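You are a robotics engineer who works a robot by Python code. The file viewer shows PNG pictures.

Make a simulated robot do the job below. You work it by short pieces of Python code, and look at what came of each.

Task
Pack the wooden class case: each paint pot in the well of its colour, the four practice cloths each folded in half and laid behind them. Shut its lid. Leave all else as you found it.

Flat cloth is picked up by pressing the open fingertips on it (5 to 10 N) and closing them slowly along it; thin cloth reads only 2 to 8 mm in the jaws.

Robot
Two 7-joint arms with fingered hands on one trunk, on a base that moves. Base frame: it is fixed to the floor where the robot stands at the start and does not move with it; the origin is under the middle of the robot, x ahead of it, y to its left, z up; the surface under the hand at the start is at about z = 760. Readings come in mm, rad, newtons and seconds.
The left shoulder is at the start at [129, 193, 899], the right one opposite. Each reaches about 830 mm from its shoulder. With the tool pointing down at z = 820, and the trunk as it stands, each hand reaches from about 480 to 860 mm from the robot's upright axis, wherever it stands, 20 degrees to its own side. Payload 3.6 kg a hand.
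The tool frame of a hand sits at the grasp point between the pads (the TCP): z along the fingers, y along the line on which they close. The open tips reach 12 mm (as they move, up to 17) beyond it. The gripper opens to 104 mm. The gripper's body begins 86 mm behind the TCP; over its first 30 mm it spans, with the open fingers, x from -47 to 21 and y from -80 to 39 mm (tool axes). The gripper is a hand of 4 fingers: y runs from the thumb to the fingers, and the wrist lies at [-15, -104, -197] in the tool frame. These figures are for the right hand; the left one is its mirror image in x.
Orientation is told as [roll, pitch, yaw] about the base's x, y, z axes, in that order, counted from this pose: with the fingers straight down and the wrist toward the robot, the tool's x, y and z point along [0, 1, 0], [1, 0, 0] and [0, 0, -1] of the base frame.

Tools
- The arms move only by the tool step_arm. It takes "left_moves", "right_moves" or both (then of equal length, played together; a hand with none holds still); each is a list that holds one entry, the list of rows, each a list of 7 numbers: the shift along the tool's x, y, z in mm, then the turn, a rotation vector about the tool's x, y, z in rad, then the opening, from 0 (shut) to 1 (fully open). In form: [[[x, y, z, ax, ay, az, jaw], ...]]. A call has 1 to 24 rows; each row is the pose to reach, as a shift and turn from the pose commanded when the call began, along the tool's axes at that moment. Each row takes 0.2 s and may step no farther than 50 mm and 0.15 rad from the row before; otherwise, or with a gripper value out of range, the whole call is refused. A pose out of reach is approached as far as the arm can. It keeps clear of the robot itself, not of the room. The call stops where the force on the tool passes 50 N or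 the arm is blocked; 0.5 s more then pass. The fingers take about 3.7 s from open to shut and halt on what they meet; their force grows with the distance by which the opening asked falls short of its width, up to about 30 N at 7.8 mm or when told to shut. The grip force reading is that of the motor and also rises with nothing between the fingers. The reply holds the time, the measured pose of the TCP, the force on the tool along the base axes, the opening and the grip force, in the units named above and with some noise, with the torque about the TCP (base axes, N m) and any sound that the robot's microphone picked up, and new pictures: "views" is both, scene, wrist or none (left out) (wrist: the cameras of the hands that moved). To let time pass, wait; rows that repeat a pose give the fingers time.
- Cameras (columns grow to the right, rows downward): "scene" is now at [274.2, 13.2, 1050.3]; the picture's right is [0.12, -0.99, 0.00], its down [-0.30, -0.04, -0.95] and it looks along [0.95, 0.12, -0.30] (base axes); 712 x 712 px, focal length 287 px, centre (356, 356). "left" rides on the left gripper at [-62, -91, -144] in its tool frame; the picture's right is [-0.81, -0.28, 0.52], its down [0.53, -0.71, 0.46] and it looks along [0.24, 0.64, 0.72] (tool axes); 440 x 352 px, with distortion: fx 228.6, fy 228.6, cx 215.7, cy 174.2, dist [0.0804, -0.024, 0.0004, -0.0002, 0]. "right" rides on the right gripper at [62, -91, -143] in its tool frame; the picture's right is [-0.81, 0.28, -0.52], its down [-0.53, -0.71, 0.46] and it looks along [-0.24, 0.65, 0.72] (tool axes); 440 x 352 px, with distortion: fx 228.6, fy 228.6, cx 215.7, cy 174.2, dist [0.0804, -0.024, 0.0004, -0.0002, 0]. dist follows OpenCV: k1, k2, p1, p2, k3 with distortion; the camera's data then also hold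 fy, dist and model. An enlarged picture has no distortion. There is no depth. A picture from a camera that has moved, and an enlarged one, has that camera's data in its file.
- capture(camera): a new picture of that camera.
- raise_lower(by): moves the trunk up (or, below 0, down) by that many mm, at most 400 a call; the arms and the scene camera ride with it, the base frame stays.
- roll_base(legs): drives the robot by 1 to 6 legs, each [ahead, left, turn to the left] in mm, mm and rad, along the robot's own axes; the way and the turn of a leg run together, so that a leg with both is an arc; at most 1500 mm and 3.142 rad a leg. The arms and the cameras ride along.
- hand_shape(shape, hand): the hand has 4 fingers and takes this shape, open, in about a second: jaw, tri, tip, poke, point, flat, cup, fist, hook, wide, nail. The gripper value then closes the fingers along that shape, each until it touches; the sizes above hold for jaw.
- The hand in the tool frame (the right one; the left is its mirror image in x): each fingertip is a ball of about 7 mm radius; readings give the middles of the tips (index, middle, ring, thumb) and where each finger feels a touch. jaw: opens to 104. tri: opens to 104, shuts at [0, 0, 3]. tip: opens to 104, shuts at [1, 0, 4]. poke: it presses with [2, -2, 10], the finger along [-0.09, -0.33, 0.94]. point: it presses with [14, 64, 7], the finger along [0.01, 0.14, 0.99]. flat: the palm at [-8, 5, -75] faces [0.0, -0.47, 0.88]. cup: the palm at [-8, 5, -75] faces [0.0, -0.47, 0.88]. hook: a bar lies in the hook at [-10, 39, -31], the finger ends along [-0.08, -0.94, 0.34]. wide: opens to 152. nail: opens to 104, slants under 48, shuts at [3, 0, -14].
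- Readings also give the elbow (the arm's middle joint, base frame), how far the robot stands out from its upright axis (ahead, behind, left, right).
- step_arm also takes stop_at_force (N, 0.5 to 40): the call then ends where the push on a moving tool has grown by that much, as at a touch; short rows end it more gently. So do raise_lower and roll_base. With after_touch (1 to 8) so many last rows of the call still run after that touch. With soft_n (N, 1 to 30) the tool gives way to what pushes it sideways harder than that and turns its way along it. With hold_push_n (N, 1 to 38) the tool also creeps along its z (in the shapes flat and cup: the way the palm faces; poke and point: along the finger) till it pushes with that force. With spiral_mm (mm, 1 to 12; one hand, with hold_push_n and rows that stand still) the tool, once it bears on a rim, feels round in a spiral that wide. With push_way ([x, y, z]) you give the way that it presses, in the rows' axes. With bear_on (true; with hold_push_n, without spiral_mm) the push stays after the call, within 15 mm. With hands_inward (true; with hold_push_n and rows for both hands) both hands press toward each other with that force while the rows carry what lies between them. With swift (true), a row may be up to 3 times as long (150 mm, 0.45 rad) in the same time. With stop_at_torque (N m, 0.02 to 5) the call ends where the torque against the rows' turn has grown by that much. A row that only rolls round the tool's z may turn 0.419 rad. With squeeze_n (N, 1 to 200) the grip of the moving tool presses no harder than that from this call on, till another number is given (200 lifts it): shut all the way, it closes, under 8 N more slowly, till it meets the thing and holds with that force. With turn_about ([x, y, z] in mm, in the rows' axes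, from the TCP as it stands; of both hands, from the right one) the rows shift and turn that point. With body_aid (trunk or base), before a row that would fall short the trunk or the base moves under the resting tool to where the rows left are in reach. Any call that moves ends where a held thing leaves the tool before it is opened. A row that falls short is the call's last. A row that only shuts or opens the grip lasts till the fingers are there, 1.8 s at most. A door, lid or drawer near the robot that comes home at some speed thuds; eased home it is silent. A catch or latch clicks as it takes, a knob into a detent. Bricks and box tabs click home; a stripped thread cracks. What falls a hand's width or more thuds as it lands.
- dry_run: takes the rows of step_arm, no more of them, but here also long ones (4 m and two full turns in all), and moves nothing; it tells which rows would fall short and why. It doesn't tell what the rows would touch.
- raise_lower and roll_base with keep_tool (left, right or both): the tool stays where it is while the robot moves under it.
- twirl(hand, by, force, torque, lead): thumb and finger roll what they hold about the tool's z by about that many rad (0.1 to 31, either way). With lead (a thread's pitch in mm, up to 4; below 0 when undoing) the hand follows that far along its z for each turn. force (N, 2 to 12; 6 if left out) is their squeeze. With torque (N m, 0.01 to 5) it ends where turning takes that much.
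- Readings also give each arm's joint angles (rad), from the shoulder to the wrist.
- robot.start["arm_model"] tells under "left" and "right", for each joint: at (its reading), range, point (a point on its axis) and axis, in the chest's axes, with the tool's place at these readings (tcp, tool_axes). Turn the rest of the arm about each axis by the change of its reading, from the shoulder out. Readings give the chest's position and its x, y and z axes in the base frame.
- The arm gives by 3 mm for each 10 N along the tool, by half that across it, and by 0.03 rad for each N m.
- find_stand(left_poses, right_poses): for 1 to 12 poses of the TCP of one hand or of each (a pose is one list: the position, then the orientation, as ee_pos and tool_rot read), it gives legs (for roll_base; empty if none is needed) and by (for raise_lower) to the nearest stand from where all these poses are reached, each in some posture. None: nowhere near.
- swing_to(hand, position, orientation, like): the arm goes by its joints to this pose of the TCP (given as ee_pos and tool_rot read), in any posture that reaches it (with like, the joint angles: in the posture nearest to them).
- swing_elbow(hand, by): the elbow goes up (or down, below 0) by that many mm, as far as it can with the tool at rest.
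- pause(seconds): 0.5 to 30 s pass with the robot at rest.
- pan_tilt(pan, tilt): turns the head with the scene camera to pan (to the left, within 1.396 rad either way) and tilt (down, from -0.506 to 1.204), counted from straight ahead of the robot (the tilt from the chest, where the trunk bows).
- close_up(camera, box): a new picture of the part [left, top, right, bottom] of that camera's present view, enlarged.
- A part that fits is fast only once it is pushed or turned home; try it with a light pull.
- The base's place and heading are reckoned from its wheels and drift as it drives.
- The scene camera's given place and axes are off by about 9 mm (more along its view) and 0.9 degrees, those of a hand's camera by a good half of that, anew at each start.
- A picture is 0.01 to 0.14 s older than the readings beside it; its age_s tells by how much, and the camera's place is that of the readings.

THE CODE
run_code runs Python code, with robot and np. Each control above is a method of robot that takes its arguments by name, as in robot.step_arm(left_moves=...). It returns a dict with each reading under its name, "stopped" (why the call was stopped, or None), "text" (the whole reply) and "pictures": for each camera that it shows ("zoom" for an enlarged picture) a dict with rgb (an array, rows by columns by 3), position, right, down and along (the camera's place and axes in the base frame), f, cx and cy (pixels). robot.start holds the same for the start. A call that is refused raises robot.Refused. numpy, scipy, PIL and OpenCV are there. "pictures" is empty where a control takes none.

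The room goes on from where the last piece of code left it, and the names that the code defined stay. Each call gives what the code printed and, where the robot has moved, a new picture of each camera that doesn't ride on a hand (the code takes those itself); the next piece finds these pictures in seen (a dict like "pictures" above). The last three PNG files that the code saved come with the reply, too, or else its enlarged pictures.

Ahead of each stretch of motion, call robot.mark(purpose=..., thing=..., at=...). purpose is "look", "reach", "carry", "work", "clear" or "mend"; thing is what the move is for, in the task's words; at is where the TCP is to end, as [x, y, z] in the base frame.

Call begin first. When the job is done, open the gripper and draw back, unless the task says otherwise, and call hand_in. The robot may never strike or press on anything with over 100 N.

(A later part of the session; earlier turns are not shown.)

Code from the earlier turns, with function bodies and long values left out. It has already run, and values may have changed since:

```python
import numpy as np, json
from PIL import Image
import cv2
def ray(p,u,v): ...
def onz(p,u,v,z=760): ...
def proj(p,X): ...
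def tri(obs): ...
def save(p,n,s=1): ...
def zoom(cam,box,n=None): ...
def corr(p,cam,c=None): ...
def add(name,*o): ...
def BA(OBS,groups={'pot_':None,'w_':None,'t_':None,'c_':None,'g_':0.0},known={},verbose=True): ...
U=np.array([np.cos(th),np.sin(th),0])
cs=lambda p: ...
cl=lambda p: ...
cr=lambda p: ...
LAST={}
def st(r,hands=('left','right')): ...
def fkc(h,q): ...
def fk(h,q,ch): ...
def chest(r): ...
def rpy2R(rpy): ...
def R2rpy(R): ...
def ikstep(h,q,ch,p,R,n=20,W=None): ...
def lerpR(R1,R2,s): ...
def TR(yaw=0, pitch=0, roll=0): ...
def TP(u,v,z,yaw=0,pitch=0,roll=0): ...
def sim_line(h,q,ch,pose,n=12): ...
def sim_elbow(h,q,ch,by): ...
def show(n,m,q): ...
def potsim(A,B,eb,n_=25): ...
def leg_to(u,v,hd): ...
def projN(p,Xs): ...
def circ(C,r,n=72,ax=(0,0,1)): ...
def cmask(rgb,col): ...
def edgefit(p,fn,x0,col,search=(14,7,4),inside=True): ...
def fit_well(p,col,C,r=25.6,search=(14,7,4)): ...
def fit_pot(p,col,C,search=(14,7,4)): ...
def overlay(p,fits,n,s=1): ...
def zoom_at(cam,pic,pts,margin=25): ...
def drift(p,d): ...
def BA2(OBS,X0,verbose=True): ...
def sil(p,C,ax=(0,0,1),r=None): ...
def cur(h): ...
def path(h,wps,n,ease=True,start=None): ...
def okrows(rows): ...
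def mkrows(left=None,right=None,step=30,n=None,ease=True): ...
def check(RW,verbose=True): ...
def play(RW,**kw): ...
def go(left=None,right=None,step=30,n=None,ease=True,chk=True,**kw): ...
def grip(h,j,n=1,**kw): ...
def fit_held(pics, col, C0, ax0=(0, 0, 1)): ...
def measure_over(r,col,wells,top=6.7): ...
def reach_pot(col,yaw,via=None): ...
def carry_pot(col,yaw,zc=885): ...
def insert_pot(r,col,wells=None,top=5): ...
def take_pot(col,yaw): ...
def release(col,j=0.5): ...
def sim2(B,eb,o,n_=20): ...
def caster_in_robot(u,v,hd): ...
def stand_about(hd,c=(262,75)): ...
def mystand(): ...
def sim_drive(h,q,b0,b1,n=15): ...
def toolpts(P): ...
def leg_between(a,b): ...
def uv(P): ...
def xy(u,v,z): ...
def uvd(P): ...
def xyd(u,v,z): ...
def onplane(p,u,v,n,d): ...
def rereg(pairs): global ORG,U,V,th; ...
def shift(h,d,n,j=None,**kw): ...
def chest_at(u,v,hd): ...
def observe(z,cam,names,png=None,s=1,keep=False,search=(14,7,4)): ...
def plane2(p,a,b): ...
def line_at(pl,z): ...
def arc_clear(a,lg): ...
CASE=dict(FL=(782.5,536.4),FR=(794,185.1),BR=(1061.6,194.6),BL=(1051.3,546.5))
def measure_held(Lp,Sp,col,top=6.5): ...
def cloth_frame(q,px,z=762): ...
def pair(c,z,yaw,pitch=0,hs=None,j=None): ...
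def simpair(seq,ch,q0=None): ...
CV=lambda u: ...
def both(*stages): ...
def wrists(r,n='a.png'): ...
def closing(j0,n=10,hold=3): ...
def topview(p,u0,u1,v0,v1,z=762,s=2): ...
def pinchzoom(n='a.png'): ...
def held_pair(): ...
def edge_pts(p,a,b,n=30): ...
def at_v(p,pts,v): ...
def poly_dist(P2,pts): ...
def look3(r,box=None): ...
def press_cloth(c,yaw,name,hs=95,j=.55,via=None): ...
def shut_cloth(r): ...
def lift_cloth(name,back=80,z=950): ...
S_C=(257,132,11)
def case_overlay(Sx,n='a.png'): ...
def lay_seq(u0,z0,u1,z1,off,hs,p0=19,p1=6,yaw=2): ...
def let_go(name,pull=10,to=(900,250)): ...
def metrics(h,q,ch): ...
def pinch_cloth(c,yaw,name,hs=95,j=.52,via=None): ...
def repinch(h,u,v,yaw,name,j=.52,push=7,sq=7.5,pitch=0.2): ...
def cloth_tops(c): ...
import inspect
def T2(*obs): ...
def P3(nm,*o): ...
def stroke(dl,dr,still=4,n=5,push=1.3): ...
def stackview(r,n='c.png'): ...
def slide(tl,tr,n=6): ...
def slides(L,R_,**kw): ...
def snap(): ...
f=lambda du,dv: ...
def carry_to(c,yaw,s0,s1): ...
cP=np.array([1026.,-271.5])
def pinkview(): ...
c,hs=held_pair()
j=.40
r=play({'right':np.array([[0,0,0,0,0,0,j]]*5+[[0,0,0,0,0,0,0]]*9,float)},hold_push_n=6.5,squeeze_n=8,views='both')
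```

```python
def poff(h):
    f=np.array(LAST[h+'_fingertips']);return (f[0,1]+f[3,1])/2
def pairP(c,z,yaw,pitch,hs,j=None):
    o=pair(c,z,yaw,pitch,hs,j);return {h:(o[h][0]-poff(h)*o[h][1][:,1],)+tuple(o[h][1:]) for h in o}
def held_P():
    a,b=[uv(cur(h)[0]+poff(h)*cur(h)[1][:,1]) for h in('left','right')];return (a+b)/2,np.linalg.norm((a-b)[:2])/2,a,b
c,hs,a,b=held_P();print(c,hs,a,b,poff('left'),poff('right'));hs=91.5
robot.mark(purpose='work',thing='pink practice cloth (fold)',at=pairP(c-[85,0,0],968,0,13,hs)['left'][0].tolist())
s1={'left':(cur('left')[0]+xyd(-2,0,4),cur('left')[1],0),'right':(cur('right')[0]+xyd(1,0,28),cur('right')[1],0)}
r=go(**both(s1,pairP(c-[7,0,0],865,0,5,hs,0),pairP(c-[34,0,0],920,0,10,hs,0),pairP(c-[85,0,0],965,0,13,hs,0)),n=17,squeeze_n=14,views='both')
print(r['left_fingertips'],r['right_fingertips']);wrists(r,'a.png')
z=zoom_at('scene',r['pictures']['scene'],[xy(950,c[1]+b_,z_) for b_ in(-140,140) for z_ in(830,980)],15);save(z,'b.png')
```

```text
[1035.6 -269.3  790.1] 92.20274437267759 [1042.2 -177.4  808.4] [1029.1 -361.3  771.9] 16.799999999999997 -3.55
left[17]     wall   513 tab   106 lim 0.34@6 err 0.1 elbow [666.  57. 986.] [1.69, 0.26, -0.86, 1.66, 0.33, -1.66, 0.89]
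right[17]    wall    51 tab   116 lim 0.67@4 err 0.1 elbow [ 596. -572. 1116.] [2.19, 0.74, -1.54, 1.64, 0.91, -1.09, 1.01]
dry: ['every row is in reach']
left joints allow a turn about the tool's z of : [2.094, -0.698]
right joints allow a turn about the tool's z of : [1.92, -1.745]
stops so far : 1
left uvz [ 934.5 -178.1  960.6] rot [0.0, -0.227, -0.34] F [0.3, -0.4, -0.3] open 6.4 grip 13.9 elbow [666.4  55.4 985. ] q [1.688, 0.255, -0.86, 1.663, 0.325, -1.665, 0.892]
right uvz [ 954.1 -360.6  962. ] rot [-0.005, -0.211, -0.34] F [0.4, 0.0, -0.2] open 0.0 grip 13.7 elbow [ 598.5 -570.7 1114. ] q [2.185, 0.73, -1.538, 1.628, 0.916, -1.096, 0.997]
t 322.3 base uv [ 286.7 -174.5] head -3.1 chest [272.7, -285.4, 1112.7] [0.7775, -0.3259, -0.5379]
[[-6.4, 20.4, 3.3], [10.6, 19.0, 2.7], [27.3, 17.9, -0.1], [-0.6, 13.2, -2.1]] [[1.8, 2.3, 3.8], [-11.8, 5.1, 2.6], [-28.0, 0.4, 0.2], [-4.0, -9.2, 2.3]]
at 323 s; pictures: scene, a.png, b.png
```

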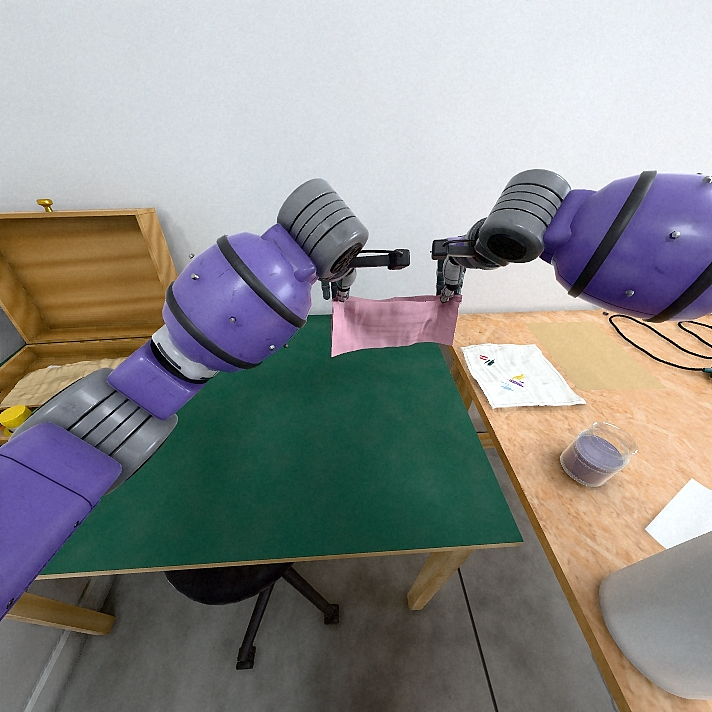

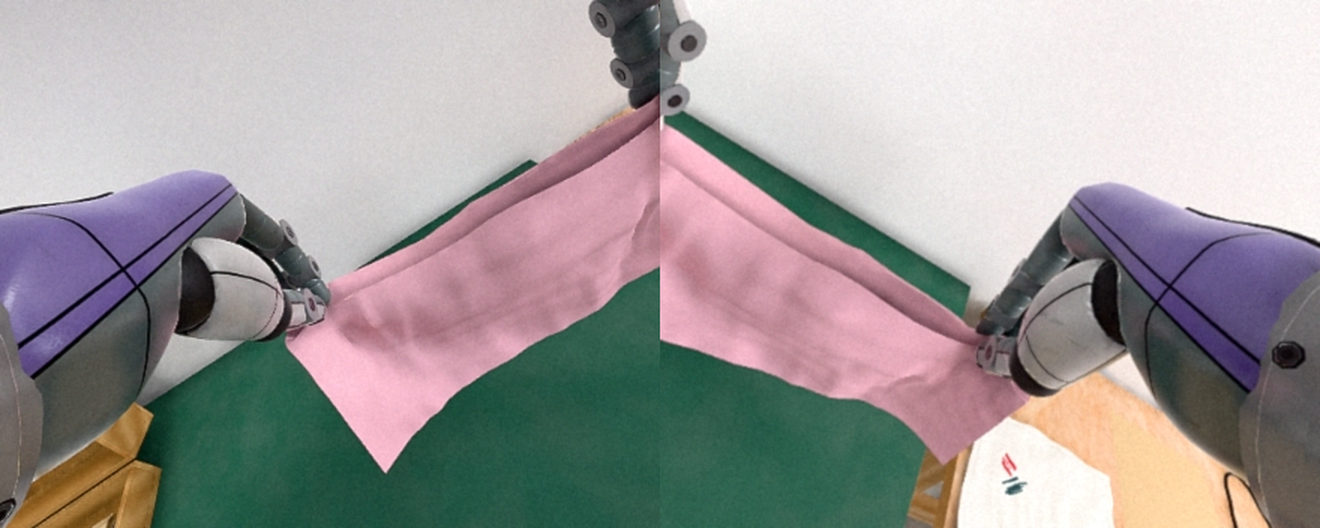

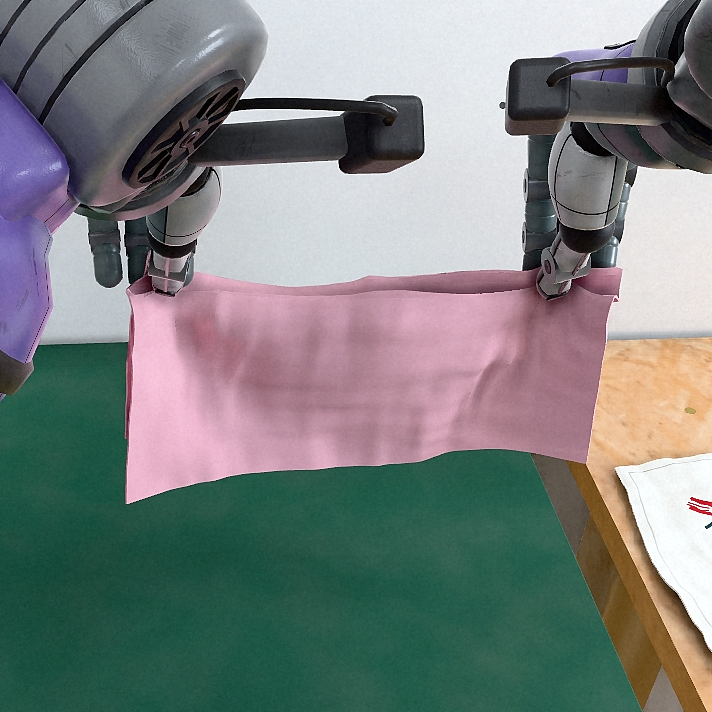

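```python
Lp,Rp=r['pictures']['left'],r['pictures']['right']
FLc=P3('front L',(cs(z),127,503),(cl(Lp),386/1.5,473/1.5))
FRc=P3('front R',(cs(z),586,462),(cr(Rp),(946-660)/1.5,463/1.5))
TLc=P3('top L',(cs(z),128,291),(cl(Lp),287/1.5,342/1.5))
print(held_P())
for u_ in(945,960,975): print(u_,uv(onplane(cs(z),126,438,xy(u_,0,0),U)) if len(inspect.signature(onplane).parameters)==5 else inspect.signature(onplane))
zl=zoom('left',[170,60,440,276]);zr=zoom('right',[0,70,270,286])
Image.fromarray(np.hstack([cv2.resize(a['rgb'],None,fx=1.6,fy=1.6,interpolation=cv2.INTER_CUBIC) for a in(zl,zr)])).save('a.png')
Sx=r['pictures']['scene'];z1=zoom('scene',[300,260,419,379]);z2=zoom('scene',[380,255,499,374]);Image.fromarray(np.hstack([z1['rgb'],z2['rgb']])).save('b.png')
```

```text
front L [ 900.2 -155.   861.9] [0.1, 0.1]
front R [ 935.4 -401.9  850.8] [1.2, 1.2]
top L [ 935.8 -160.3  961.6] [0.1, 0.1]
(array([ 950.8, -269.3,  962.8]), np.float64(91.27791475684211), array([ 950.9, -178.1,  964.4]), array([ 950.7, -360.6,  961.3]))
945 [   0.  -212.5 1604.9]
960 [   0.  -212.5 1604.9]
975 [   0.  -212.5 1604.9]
at 323 s; pictures: a.png, b.png
```

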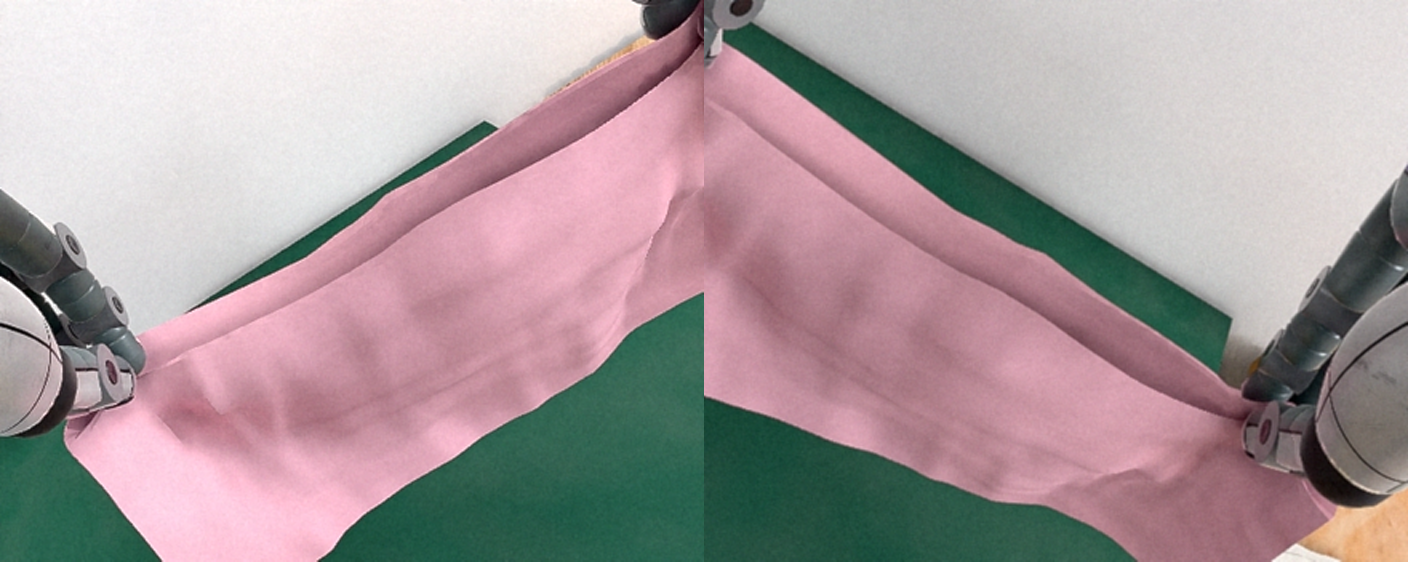

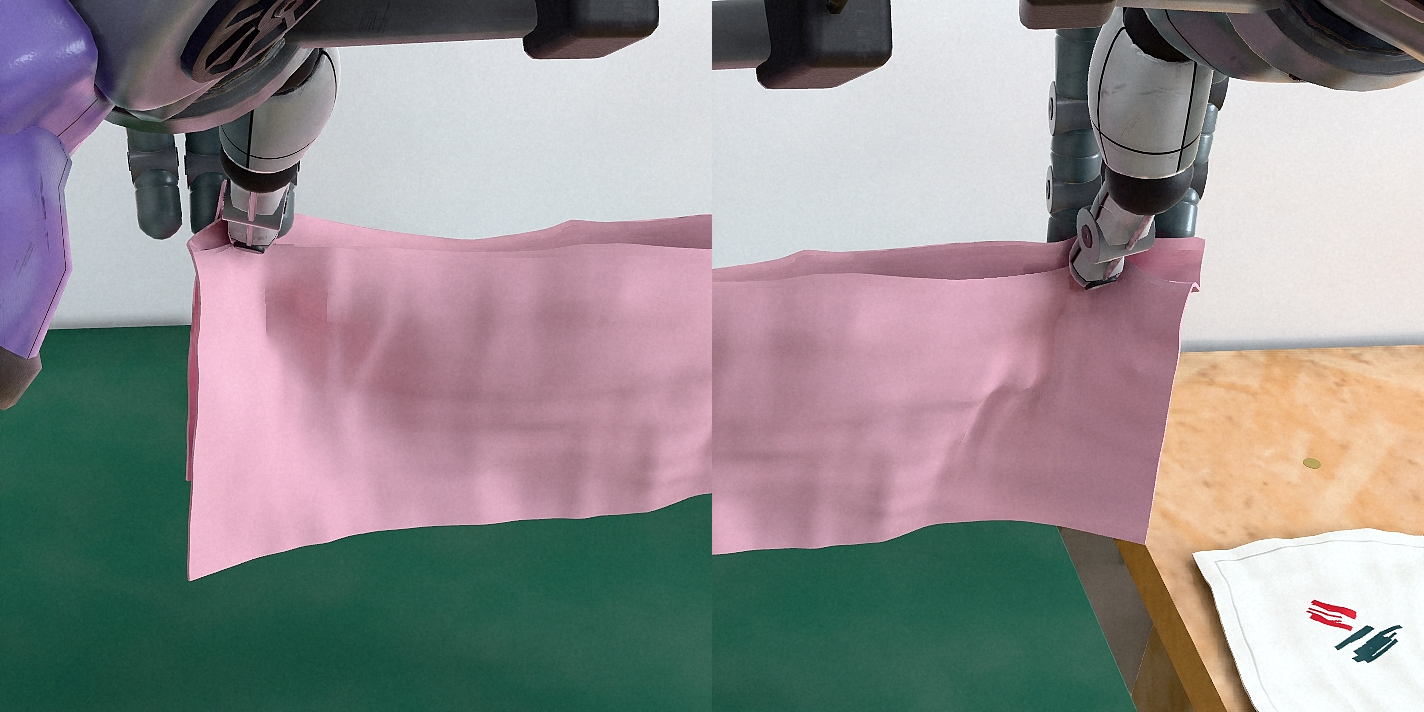

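```python
for u_ in(945,960,975):
    o,d=ray(cs(z),126,438);t=(u_-uv(o)[0])/(d@U);print(u_,uv(o+d*t).round())
CASE.update(FL=(784.5,538),FR=(807,188),BR=(1071,203),BL=(1048.5,553));print(CASE)
CV=lambda u: 363+(u-796)*15/264
lg=leg_between(mystand(),S_C);print(lg,arc_clear(mystand(),lg))
robot.mark(purpose='carry',thing='pink practice cloth',at=xy(886,290,961).tolist())
r=robot.roll_base(legs=[lg]);st(r);print(r['stopped'])
rr=snap();wrists(rr,'b.png');z=case_overlay(rr['pictures']['scene'],'a.png')
Lp,Rp=rr['pictures']['left'],rr['pictures']['right']
Image.fromarray(np.hstack([topview(a,760,1100,160,570,799,1.3) for a in(cs(z),cl(Lp),cr(Rp))])).save('c.png')
```

```text
945 [ 945. -154.  868.]
960 [ 960. -153.  857.]
975 [ 975. -152.  845.]
{'FL': (784.5, 538), 'FR': (807, 188), 'BR': (1071, 203), 'BL': (1048.5, 553)}
[-8.50204825182294, 308.64155786421446, 0.24583926376002543] [[240.0, 236.0], [251.0, 162.0], [259.0, 88.0], [263.0, 13.0], [264.0, -61.0]]
stops so far : 1
left uvz [888.9 283.9 960.6] rot [0.0, -0.227, -0.098] F [0.3, -0.3, -0.2] open 6.4 grip 13.9 elbow [572.1 445.3 985. ] q [1.688, 0.257, -0.86, 1.663, 0.326, -1.663, 0.89]
right uvz [952.2 111.  962.1] rot [-0.007, -0.22, -0.098] F [0.2, 0.2, 0.0] open 0.0 grip 14.5 elbow [ 656.6 -179.5 1114. ] q [2.182, 0.733, -1.538, 1.634, 0.904, -1.093, 1.004]
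t 327.0 base uv [261.9 135.4] head 10.6 chest [353.4, 26.9, 1112.7] [0.833, -0.1296, -0.5378]
None
FL [ 49.4 437.3]
FR [627.4 497.4]
BR [649.9 233. ]
BL [218.7 200.1]
at 328 s; pictures: scene, b.png, a.png, c.png
```

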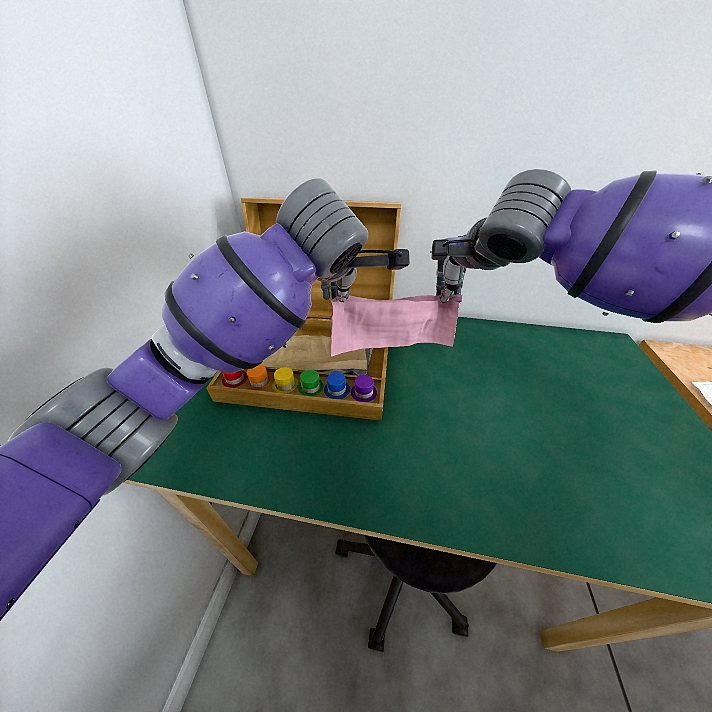

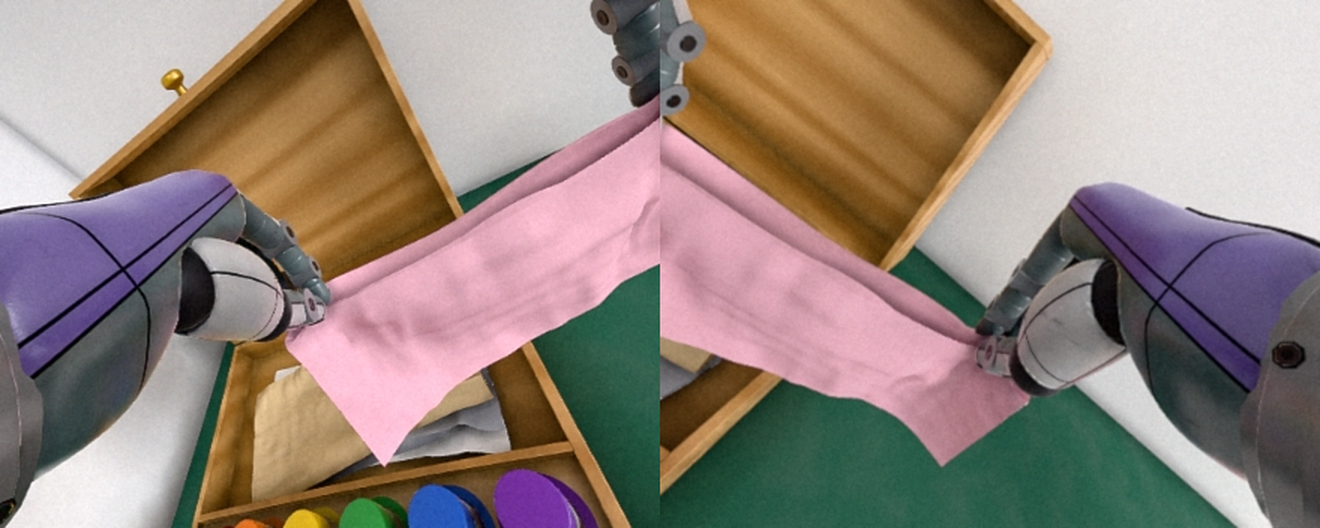

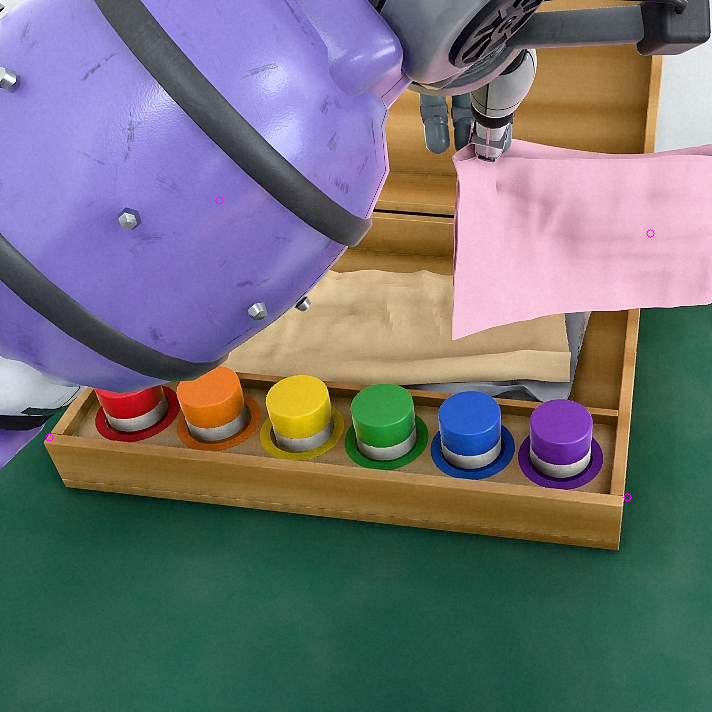

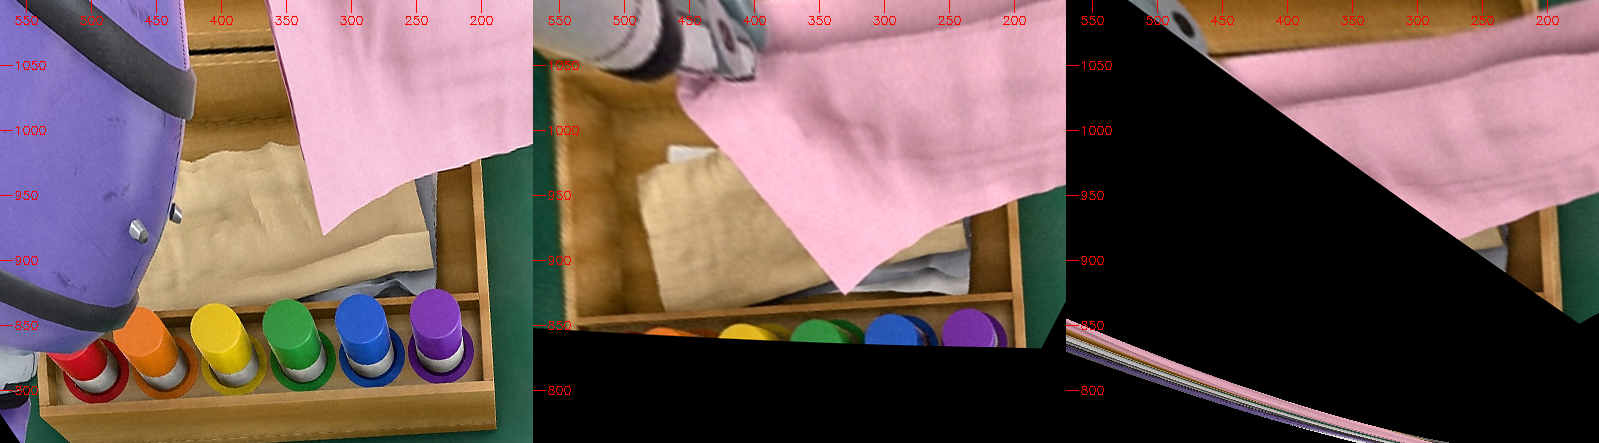

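```python
c,hs,a,b=held_P();hs=91.3;off=2
robot.mark(purpose='carry',thing='pink practice cloth',at=pairP((905,CV(905)+off),808,3,6,hs)['left'][0].tolist())
r=go(**both(pairP((975,322),955,6,19,hs,0),pairP((1020,CV(1020)+off),930,3,24,hs,0),pairP((1030,CV(1030)+off),900,3,26,hs,0)),n=15,views='both')
Lp,Rp,Zh=look3(r);print(held_P())
```

```text
left[15]     wall    61 tab   108 lim 0.37@6 err 0.0 elbow [544. 494. 980.] [1.63, 0.42, -0.74, 1.04, 0.58, -0.72, 0.3]
right[15]    wall   316 tab   170 lim 0.41@2 err 0.0 elbow [ 675.   42. 1068.] [2.04, 0.01, -1.64, 0.79, 0.47, -0.94, 1.37]
dry: ['every row is in reach']
left joints allow a turn about the tool's z of : [0.698, -1.047]
right joints allow a turn about the tool's z of : [0.349, -0.698]
stops so far : 1
left uvz [1009.5  469.2  892.4] rot [0.005, -0.452, -0.293] F [0.1, -0.4, 0.0] open 6.4 grip 14.4 elbow [543.9 491.6 977. ] q [1.623, 0.414, -0.707, 1.04, 0.572, -0.73, 0.272]
right uvz [1037.2  287.3  901. ] rot [0.0, -0.454, -0.292] F [0.5, 0.3, -0.1] open 0.0 grip 14.1 elbow [ 674.2   42.2 1068. ] q [2.032, 0.007, -1.632, 0.792, 0.466, -0.948, 1.367]
t 331.3 base uv [261.8 135.6] head 10.6 chest [353.3, 26.9, 1113.3] [0.8334, -0.1295, -0.5373]
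(array([1029.4,  378.6,  899.6]), np.float64(91.49351874100374), array([1024.6,  469.9,  899.7]), array([1034.1,  287.2,  899.5]))
at 332 s; pictures: scene, a.png, b.png
```

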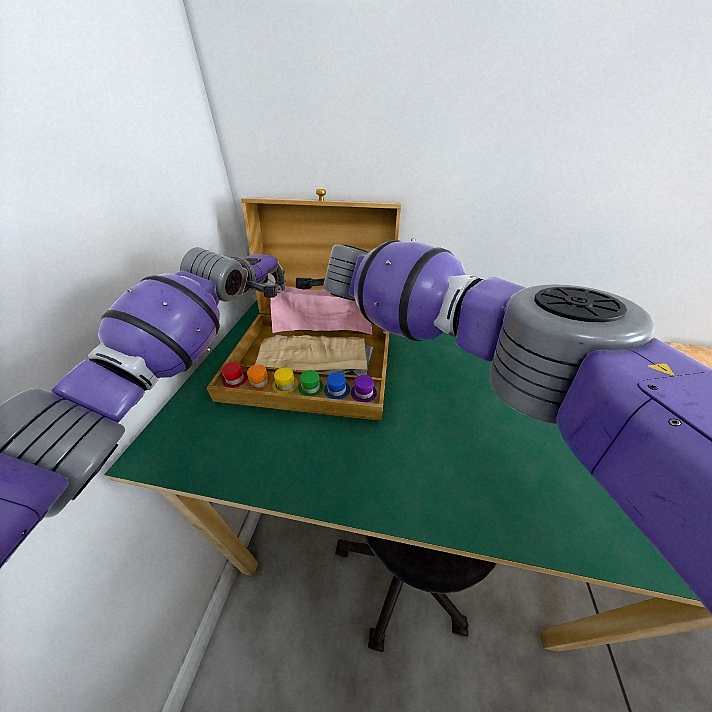

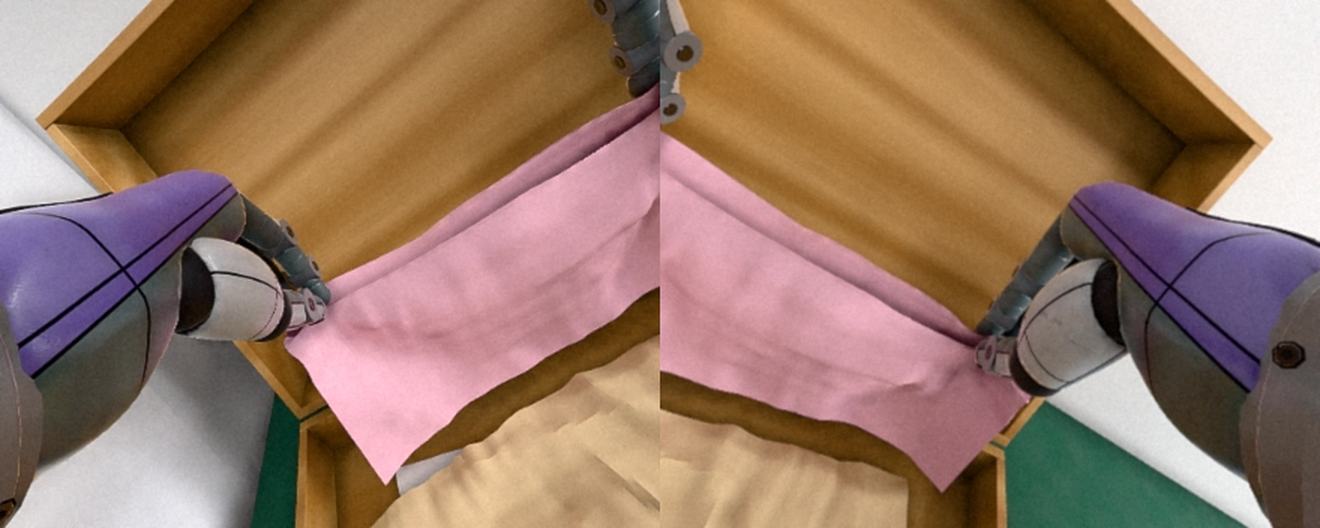

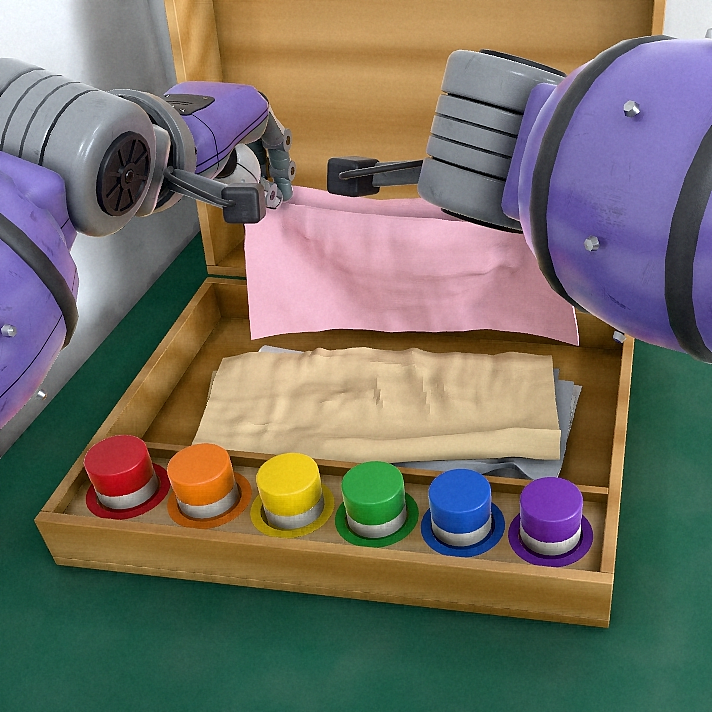

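```python
A_=P3('front L',(cs(Zh),252,339),(cl(Lp),388/1.5,486/1.5))
B_=P3('front R',(cs(Zh),579,346),(cr(Rp),(942-660)/1.5,493/1.5))
def lay_seqP(pts,off,hs,yaw=3):
    return [pairP((u_,CV(u_)+off),z_,yaw,p_,hs,0) for u_,z_,p_ in pts]
PTS=[(1028,884,26),(1016,868,24),(985,846,19),(950,826,13),(916,810,7)]
Q=simpair([('l%d'%i,s_) for i,s_ in enumerate(lay_seqP(PTS+[(900,808,6)],off,hs))]+[('x',pair((898,CV(898)),838,2,6,hs)),('y',pair((900,250),905,0,6,110))],chest(LAST))
```

```text
front L [988.3 491.2 789.9] [0.1, 0.1]
front R [1028.5  244.5  789.4] [0.6, 0.6]
left
l0           wall    78 tab   101 lim 0.81@2 err 0.0 elbow [541. 491. 970.] [1.59, 0.41, -0.71, 1.03, 0.56, -0.7, 0.28]
l1           wall    75 tab    97 lim 0.81@2 err 0.0 elbow [533. 495. 962.] [1.56, 0.43, -0.71, 1.08, 0.56, -0.73, 0.3]
l2           wall    62 tab    94 lim 0.83@2 err 0.0 elbow [517. 508. 951.] [1.5, 0.49, -0.71, 1.2, 0.57, -0.84, 0.34]
l3           wall    49 tab    89 lim 0.89@2 err 0.0 elbow [501. 521. 945.] [1.46, 0.54, -0.72, 1.32, 0.6, -0.97, 0.36]
l4           wall    38 tab    89 lim 0.92@6 err 0.0 elbow [488. 532. 942.] [1.42, 0.59, -0.73, 1.41, 0.65, -1.08, 0.39]
l5           wall    31 tab    89 lim 0.89@6 err 0.0 elbow [477. 539. 939.] [1.39, 0.62, -0.72, 1.48, 0.65, -1.12, 0.41]
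x            wall    31 tab    90 lim 0.85@6 err 0.0 elbow [496. 534. 955.] [1.48, 0.59, -0.72, 1.42, 0.69, -1.16, 0.36]
y            wall    37 tab   104 lim 0.62@6 err 0.0 elbow [540. 496. 975.] [1.61, 0.44, -0.77, 1.52, 0.63, -1.39, 0.51]
right
l0           wall   428 tab   157 lim 0.41@2 err 0.0 elbow [ 673.   43. 1060.] [2.01, 0.0, -1.64, 0.79, 0.44, -0.93, 1.39]
l1           wall   428 tab   147 lim 0.41@2 err 0.0 elbow [ 674.   37. 1054.] [1.99, 0.02, -1.65, 0.84, 0.45, -0.96, 1.4]
l2           wall   426 tab   140 lim 0.43@2 err 0.0 elbow [ 677.   21. 1048.] [1.97, 0.07, -1.64, 0.97, 0.5, -1.05, 1.41]
l3           wall   422 tab   135 lim 0.48@2 err 0.0 elbow [ 678.    9. 1043.] [1.95, 0.12, -1.63, 1.09, 0.57, -1.13, 1.4]
l4           wall   420 tab   133 lim 0.52@2 err 0.0 elbow [ 679.   -1. 1039.] [1.94, 0.14, -1.61, 1.18, 0.65, -1.21, 1.39]
l5           wall   418 tab   133 lim 0.55@2 err 0.0 elbow [ 679.   -8. 1038.] [1.93, 0.17, -1.62, 1.26, 0.65, -1.25, 1.42]
x            wall   417 tab   135 lim 0.57@2 err 0.0 elbow [ 683.  -14. 1052.] [1.98, 0.19, -1.59, 1.33, 0.69, -1.32, 1.43]
y            wall   334 tab   160 lim 0.61@6 err 0.1 elbow [ 670. -145. 1088.] [2.08, 0.61, -1.53, 1.73, 0.79, -1.4, 1.36]
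at 332 s; pictures: none, as the robot has not moved
```

```python
PTS=[(1029,886,26,3),(1018,869,24,3),(986,846,19,4),(950,826,13,5.5),(916,810,7,7)]
r=go(**both(*[pairP((u_,CV(u_)+off+2*(1029-u_)/113),z_,y_,p_,hs,0) for u_,z_,p_,y_ in PTS]),n=15,views='both')
Lp,Rp,Zh=look3(r);print(held_P(),r['left_fingertips'],r['right_fingertips'])
Image.fromarray(np.hstack([topview(a,850,1070,200,540,778,1.9) for a in(cl(Lp),cr(Rp))])).save('c.png')
```

```text
left[15]     wall    40 tab    86 lim 0.81@2 err 0.1 elbow [484. 530. 936.] [1.4, 0.59, -0.71, 1.46, 0.57, -1.13, 0.48]
right[15]    wall   419 tab   133 lim 0.40@2 err 0.1 elbow [ 679.   -3. 1040.] [1.94, 0.15, -1.62, 1.16, 0.67, -1.14, 1.32]
dry: ['every row is in reach']
left joints allow a turn about the tool's z of : [1.396, -1.047]
right joints allow a turn about the tool's z of : [0.873, -1.396]
stops so far : 1
left uvz [888.6 462.  807.8] rot [-0.007, -0.122, -0.215] F [0.3, -0.5, -0.2] open 6.4 grip 13.7 elbow [484.  531.8 938. ] q [1.405, 0.595, -0.724, 1.456, 0.579, -1.124, 0.499]
right uvz [930.3 283.3 811. ] rot [-0.003, -0.117, -0.218] F [0.4, 0.1, 0.0] open 0.0 grip 14.2 elbow [ 678.6   -2.9 1039. ] q [1.939, 0.152, -1.606, 1.161, 0.675, -1.143, 1.304]
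t 335.1 base uv [261.8 135.6] head 10.6 chest [353.5, 26.9, 1112.6] [0.833, -0.1295, -0.5379]
(array([916. , 373.5, 810.2]), np.float64(91.25721233089853), array([905.2, 464.1, 809.8]), array([926.9, 282.9, 810.6])) [[-6.4, 20.4, 3.3], [10.6, 19.0, 2.7], [27.3, 17.9, -0.1], [-0.6, 13.2, -2.1]] [[1.8, 2.3, 3.8], [-10.9, 5.2, 3.0], [-28.0, 0.4, 0.2], [-4.0, -9.2, 2.3]]
at 335 s; pictures: scene, a.png, b.png, c.png
```

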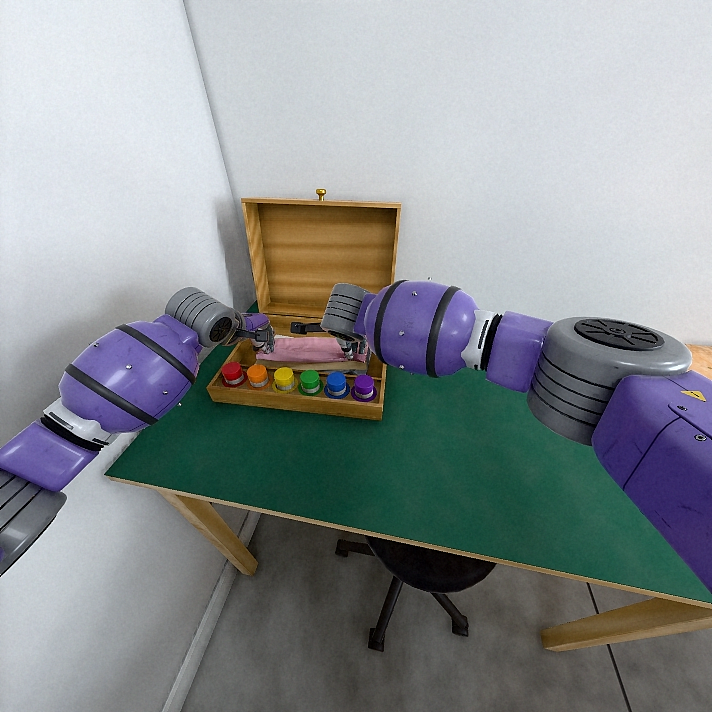

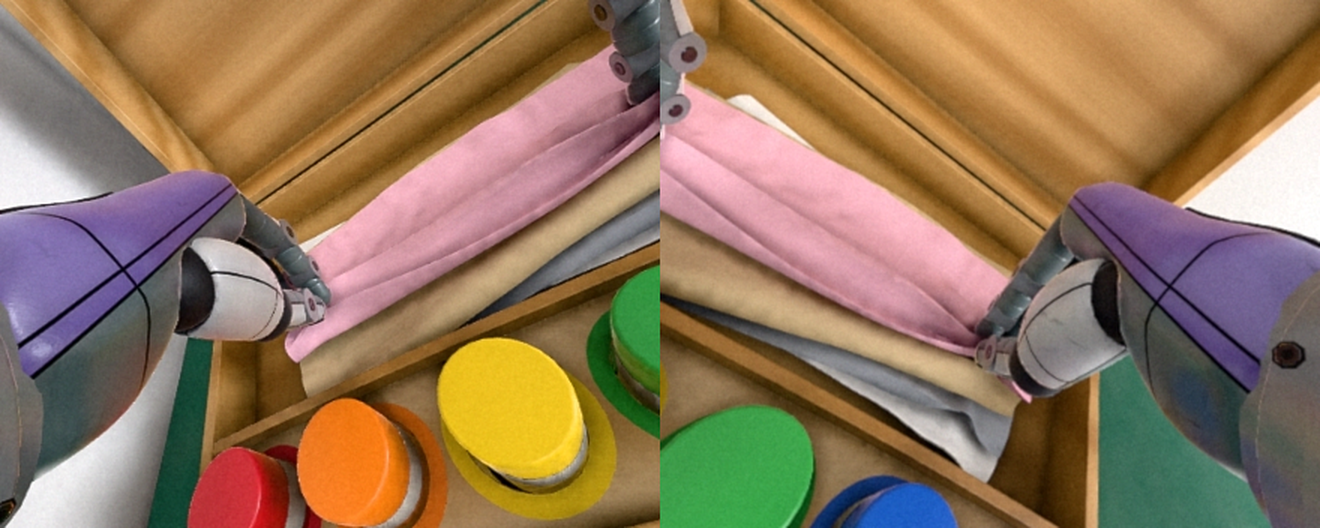

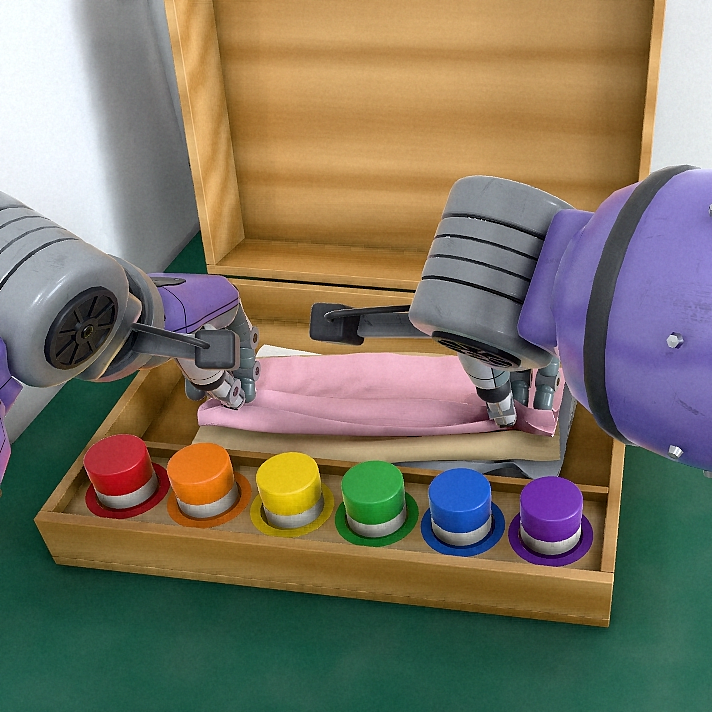

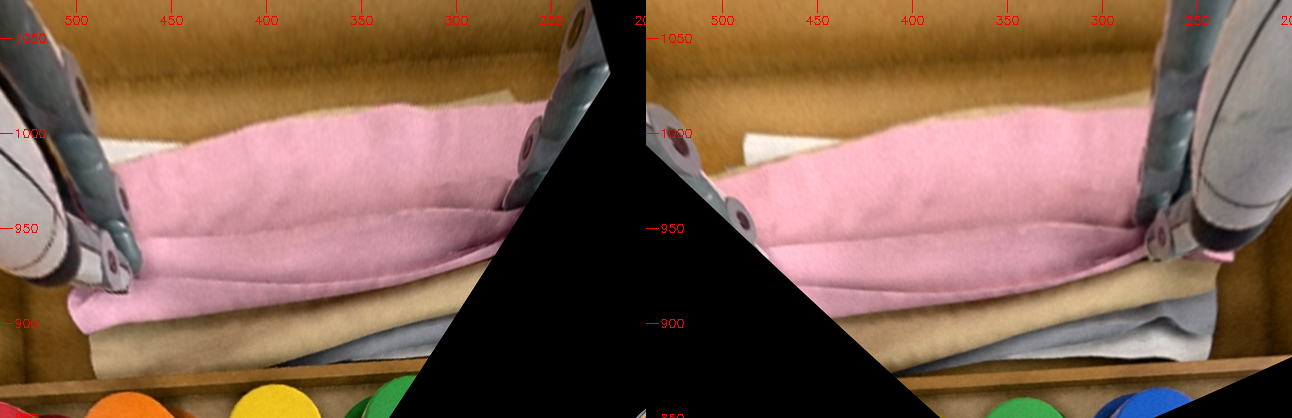

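```python
robot.mark(purpose='clear',thing='pink practice cloth',at=pair((900,250),905,0,6,110)['left'][0].tolist())
RW={}
for h,seq in(('left',[(-3,-1,0),(-5,-2,0),(0,-1,.25),(5,0,.25),(8,1,.25),(9,4,.25)]),('right',[(-5,-1,0),(-10,-2,0),(-11,-2,.26),(-12,-1,.26),(-13,0,.26),(-13,3,.26)])):
    R=cur(h)[1];RW[h]=np.array([[*(xyd(du,0,dz)@R),0,0,0,j_] for du,dz,j_ in seq])
play(RW);c,hs_=held_pair()
r=go(**both(pair(c,840,6,6,hs_,.3),pair(c+[-4,-25,0],885,3,6,hs_+6,.4),pair((900,250),905,0,6,110,.45)),step=20,views='both')
Lp,Rp,Zh=look3(r);zl=zoom('left',[170,120,430,328])
Image.fromarray(np.hstack([topview(cs(Zh),850,1070,200,540,778,2),topview(cl(zl),850,1070,200,540,778,2)])).save('c.png')
```

```text
left joints allow a turn about the tool's z of : [1.222, -1.047]
right joints allow a turn about the tool's z of : [0.873, -1.571]
stops so far : 1
left uvz [898.  461.2 812.3] rot [-0.009, -0.122, -0.215] F [0.1, -0.4, -0.3] open 26.4 grip 0.1 elbow [492.9 527.5 942. ] q [1.433, 0.571, -0.726, 1.412, 0.585, -1.122, 0.48]
right uvz [917.9 283.2 813.8] rot [-0.003, -0.117, -0.218] F [0.4, 0.1, -0.1] open 27.8 grip 0.1 elbow [ 681.    -9.5 1043. ] q [1.953, 0.173, -1.627, 1.234, 0.674, -1.176, 1.351]
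t 336.8 base uv [261.8 135.6] head 10.6 chest [353.4, 26.8, 1112.8] [0.8331, -0.1295, -0.5378]
left[10]     wall    39 tab    96 lim 0.62@6 err 0.0 elbow [540. 497. 975.] [1.62, 0.44, -0.78, 1.52, 0.63, -1.39, 0.51]
right[10]    wall   334 tab   149 lim 0.57@2 err 0.0 elbow [ 671. -145. 1090.] [2.09, 0.61, -1.54, 1.73, 0.8, -1.39, 1.37]
dry: ['every row is in reach']
left joints allow a turn about the tool's z of : [1.396, -1.745]
right joints allow a turn about the tool's z of : [1.92, -2.269]
stops so far : 1
left uvz [899.5 359.9 904.3] rot [0.005, -0.105, -0.347] F [0.2, -0.1, -0.3] open 46.0 grip 0.2 elbow [539.7 497.5 975. ] q [1.62, 0.44, -0.782, 1.529, 0.63, -1.386, 0.511]
right uvz [899.3 140.  904.7] rot [0.003, -0.112, -0.339] F [0.2, 0.2, 0.0] open 45.6 grip 0.1 elbow [ 670.2 -146.  1088. ] q [2.089, 0.62, -1.541, 1.738, 0.792, -1.391, 1.372]
t 339.3 base uv [261.8 135.6] head 10.6 chest [353.6, 27.0, 1112.0] [0.8326, -0.1294, -0.5385]
at 339 s; pictures: scene, a.png, b.png, c.png
```

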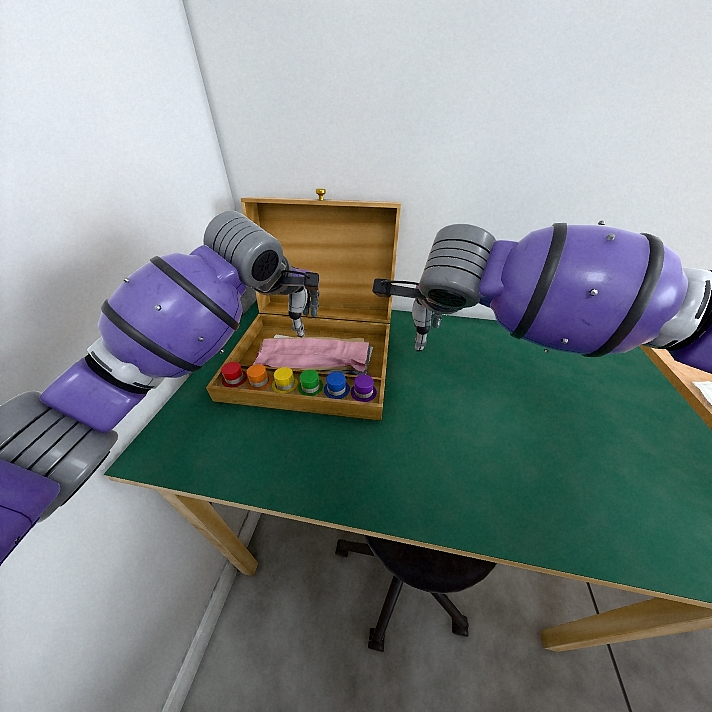

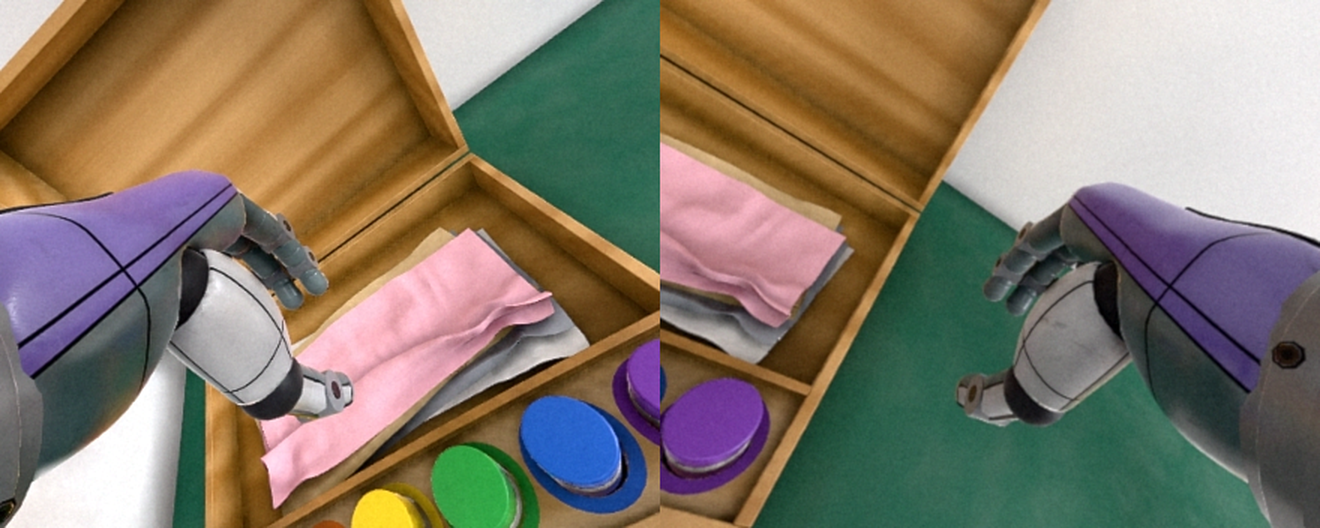

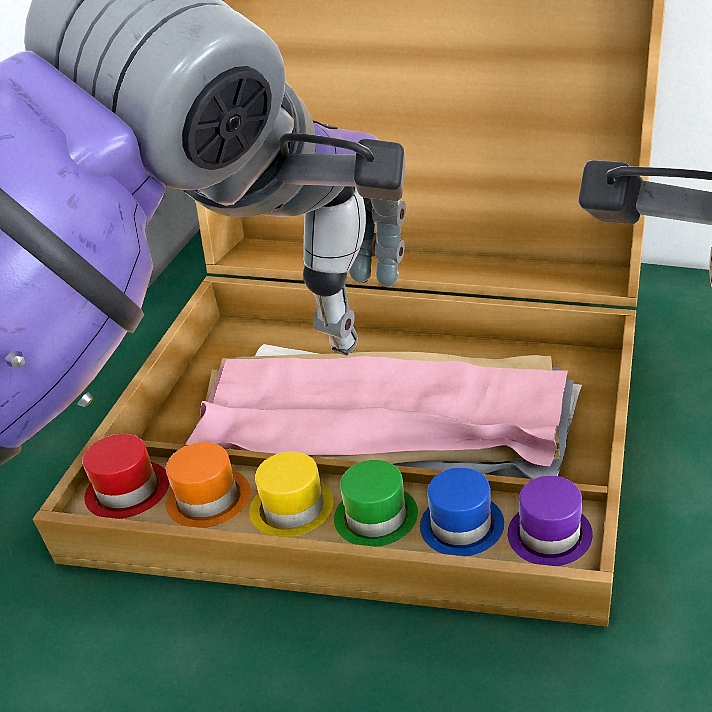

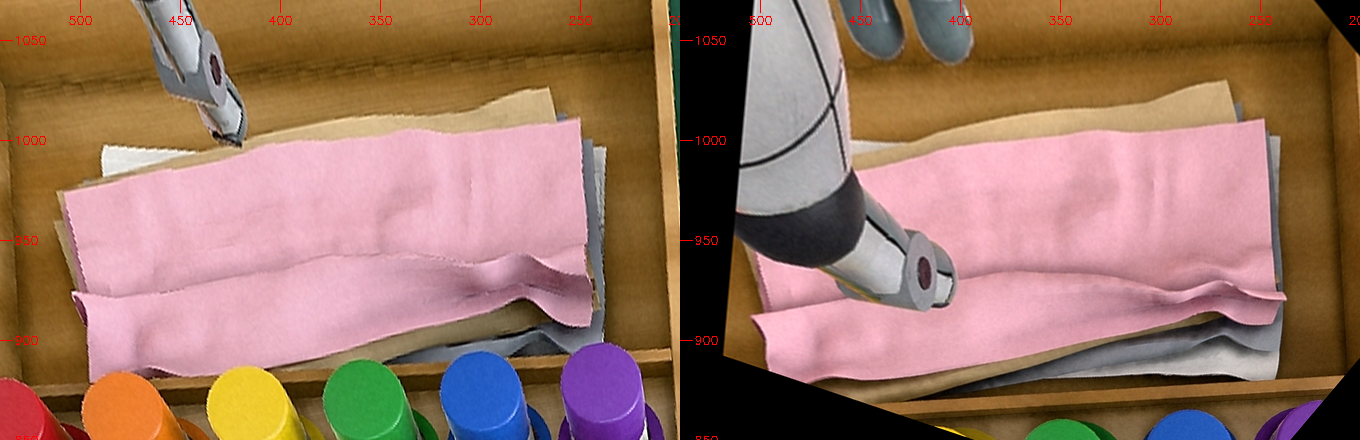

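```python
Sx=r['pictures']['scene']
z1=zoom('scene',[225,295,344,414]);z2=zoom('scene',[290,295,409,414])
Image.fromarray(np.hstack([cv2.resize(z1['rgb'][200:500,130:530],None,fx=1.9,fy=1.9,interpolation=cv2.INTER_CUBIC),cv2.resize(z2['rgb'][200:500,170:570],None,fx=1.9,fy=1.9,interpolation=cv2.INTER_CUBIC)])).save('a.png')
zl1=zoom('left',[160,260,275,352]);zl2=zoom('left',[280,145,395,237]);zr1=zoom('right',[0,140,135,248])
Image.fromarray(np.hstack([cv2.resize(a['rgb'],None,fx=1.2,fy=1.2,interpolation=cv2.INTER_CUBIC) for a in(zl1,zl2,zr1)])).save('b.png')
```

```text
at 339 s; pictures: a.png, b.png
```

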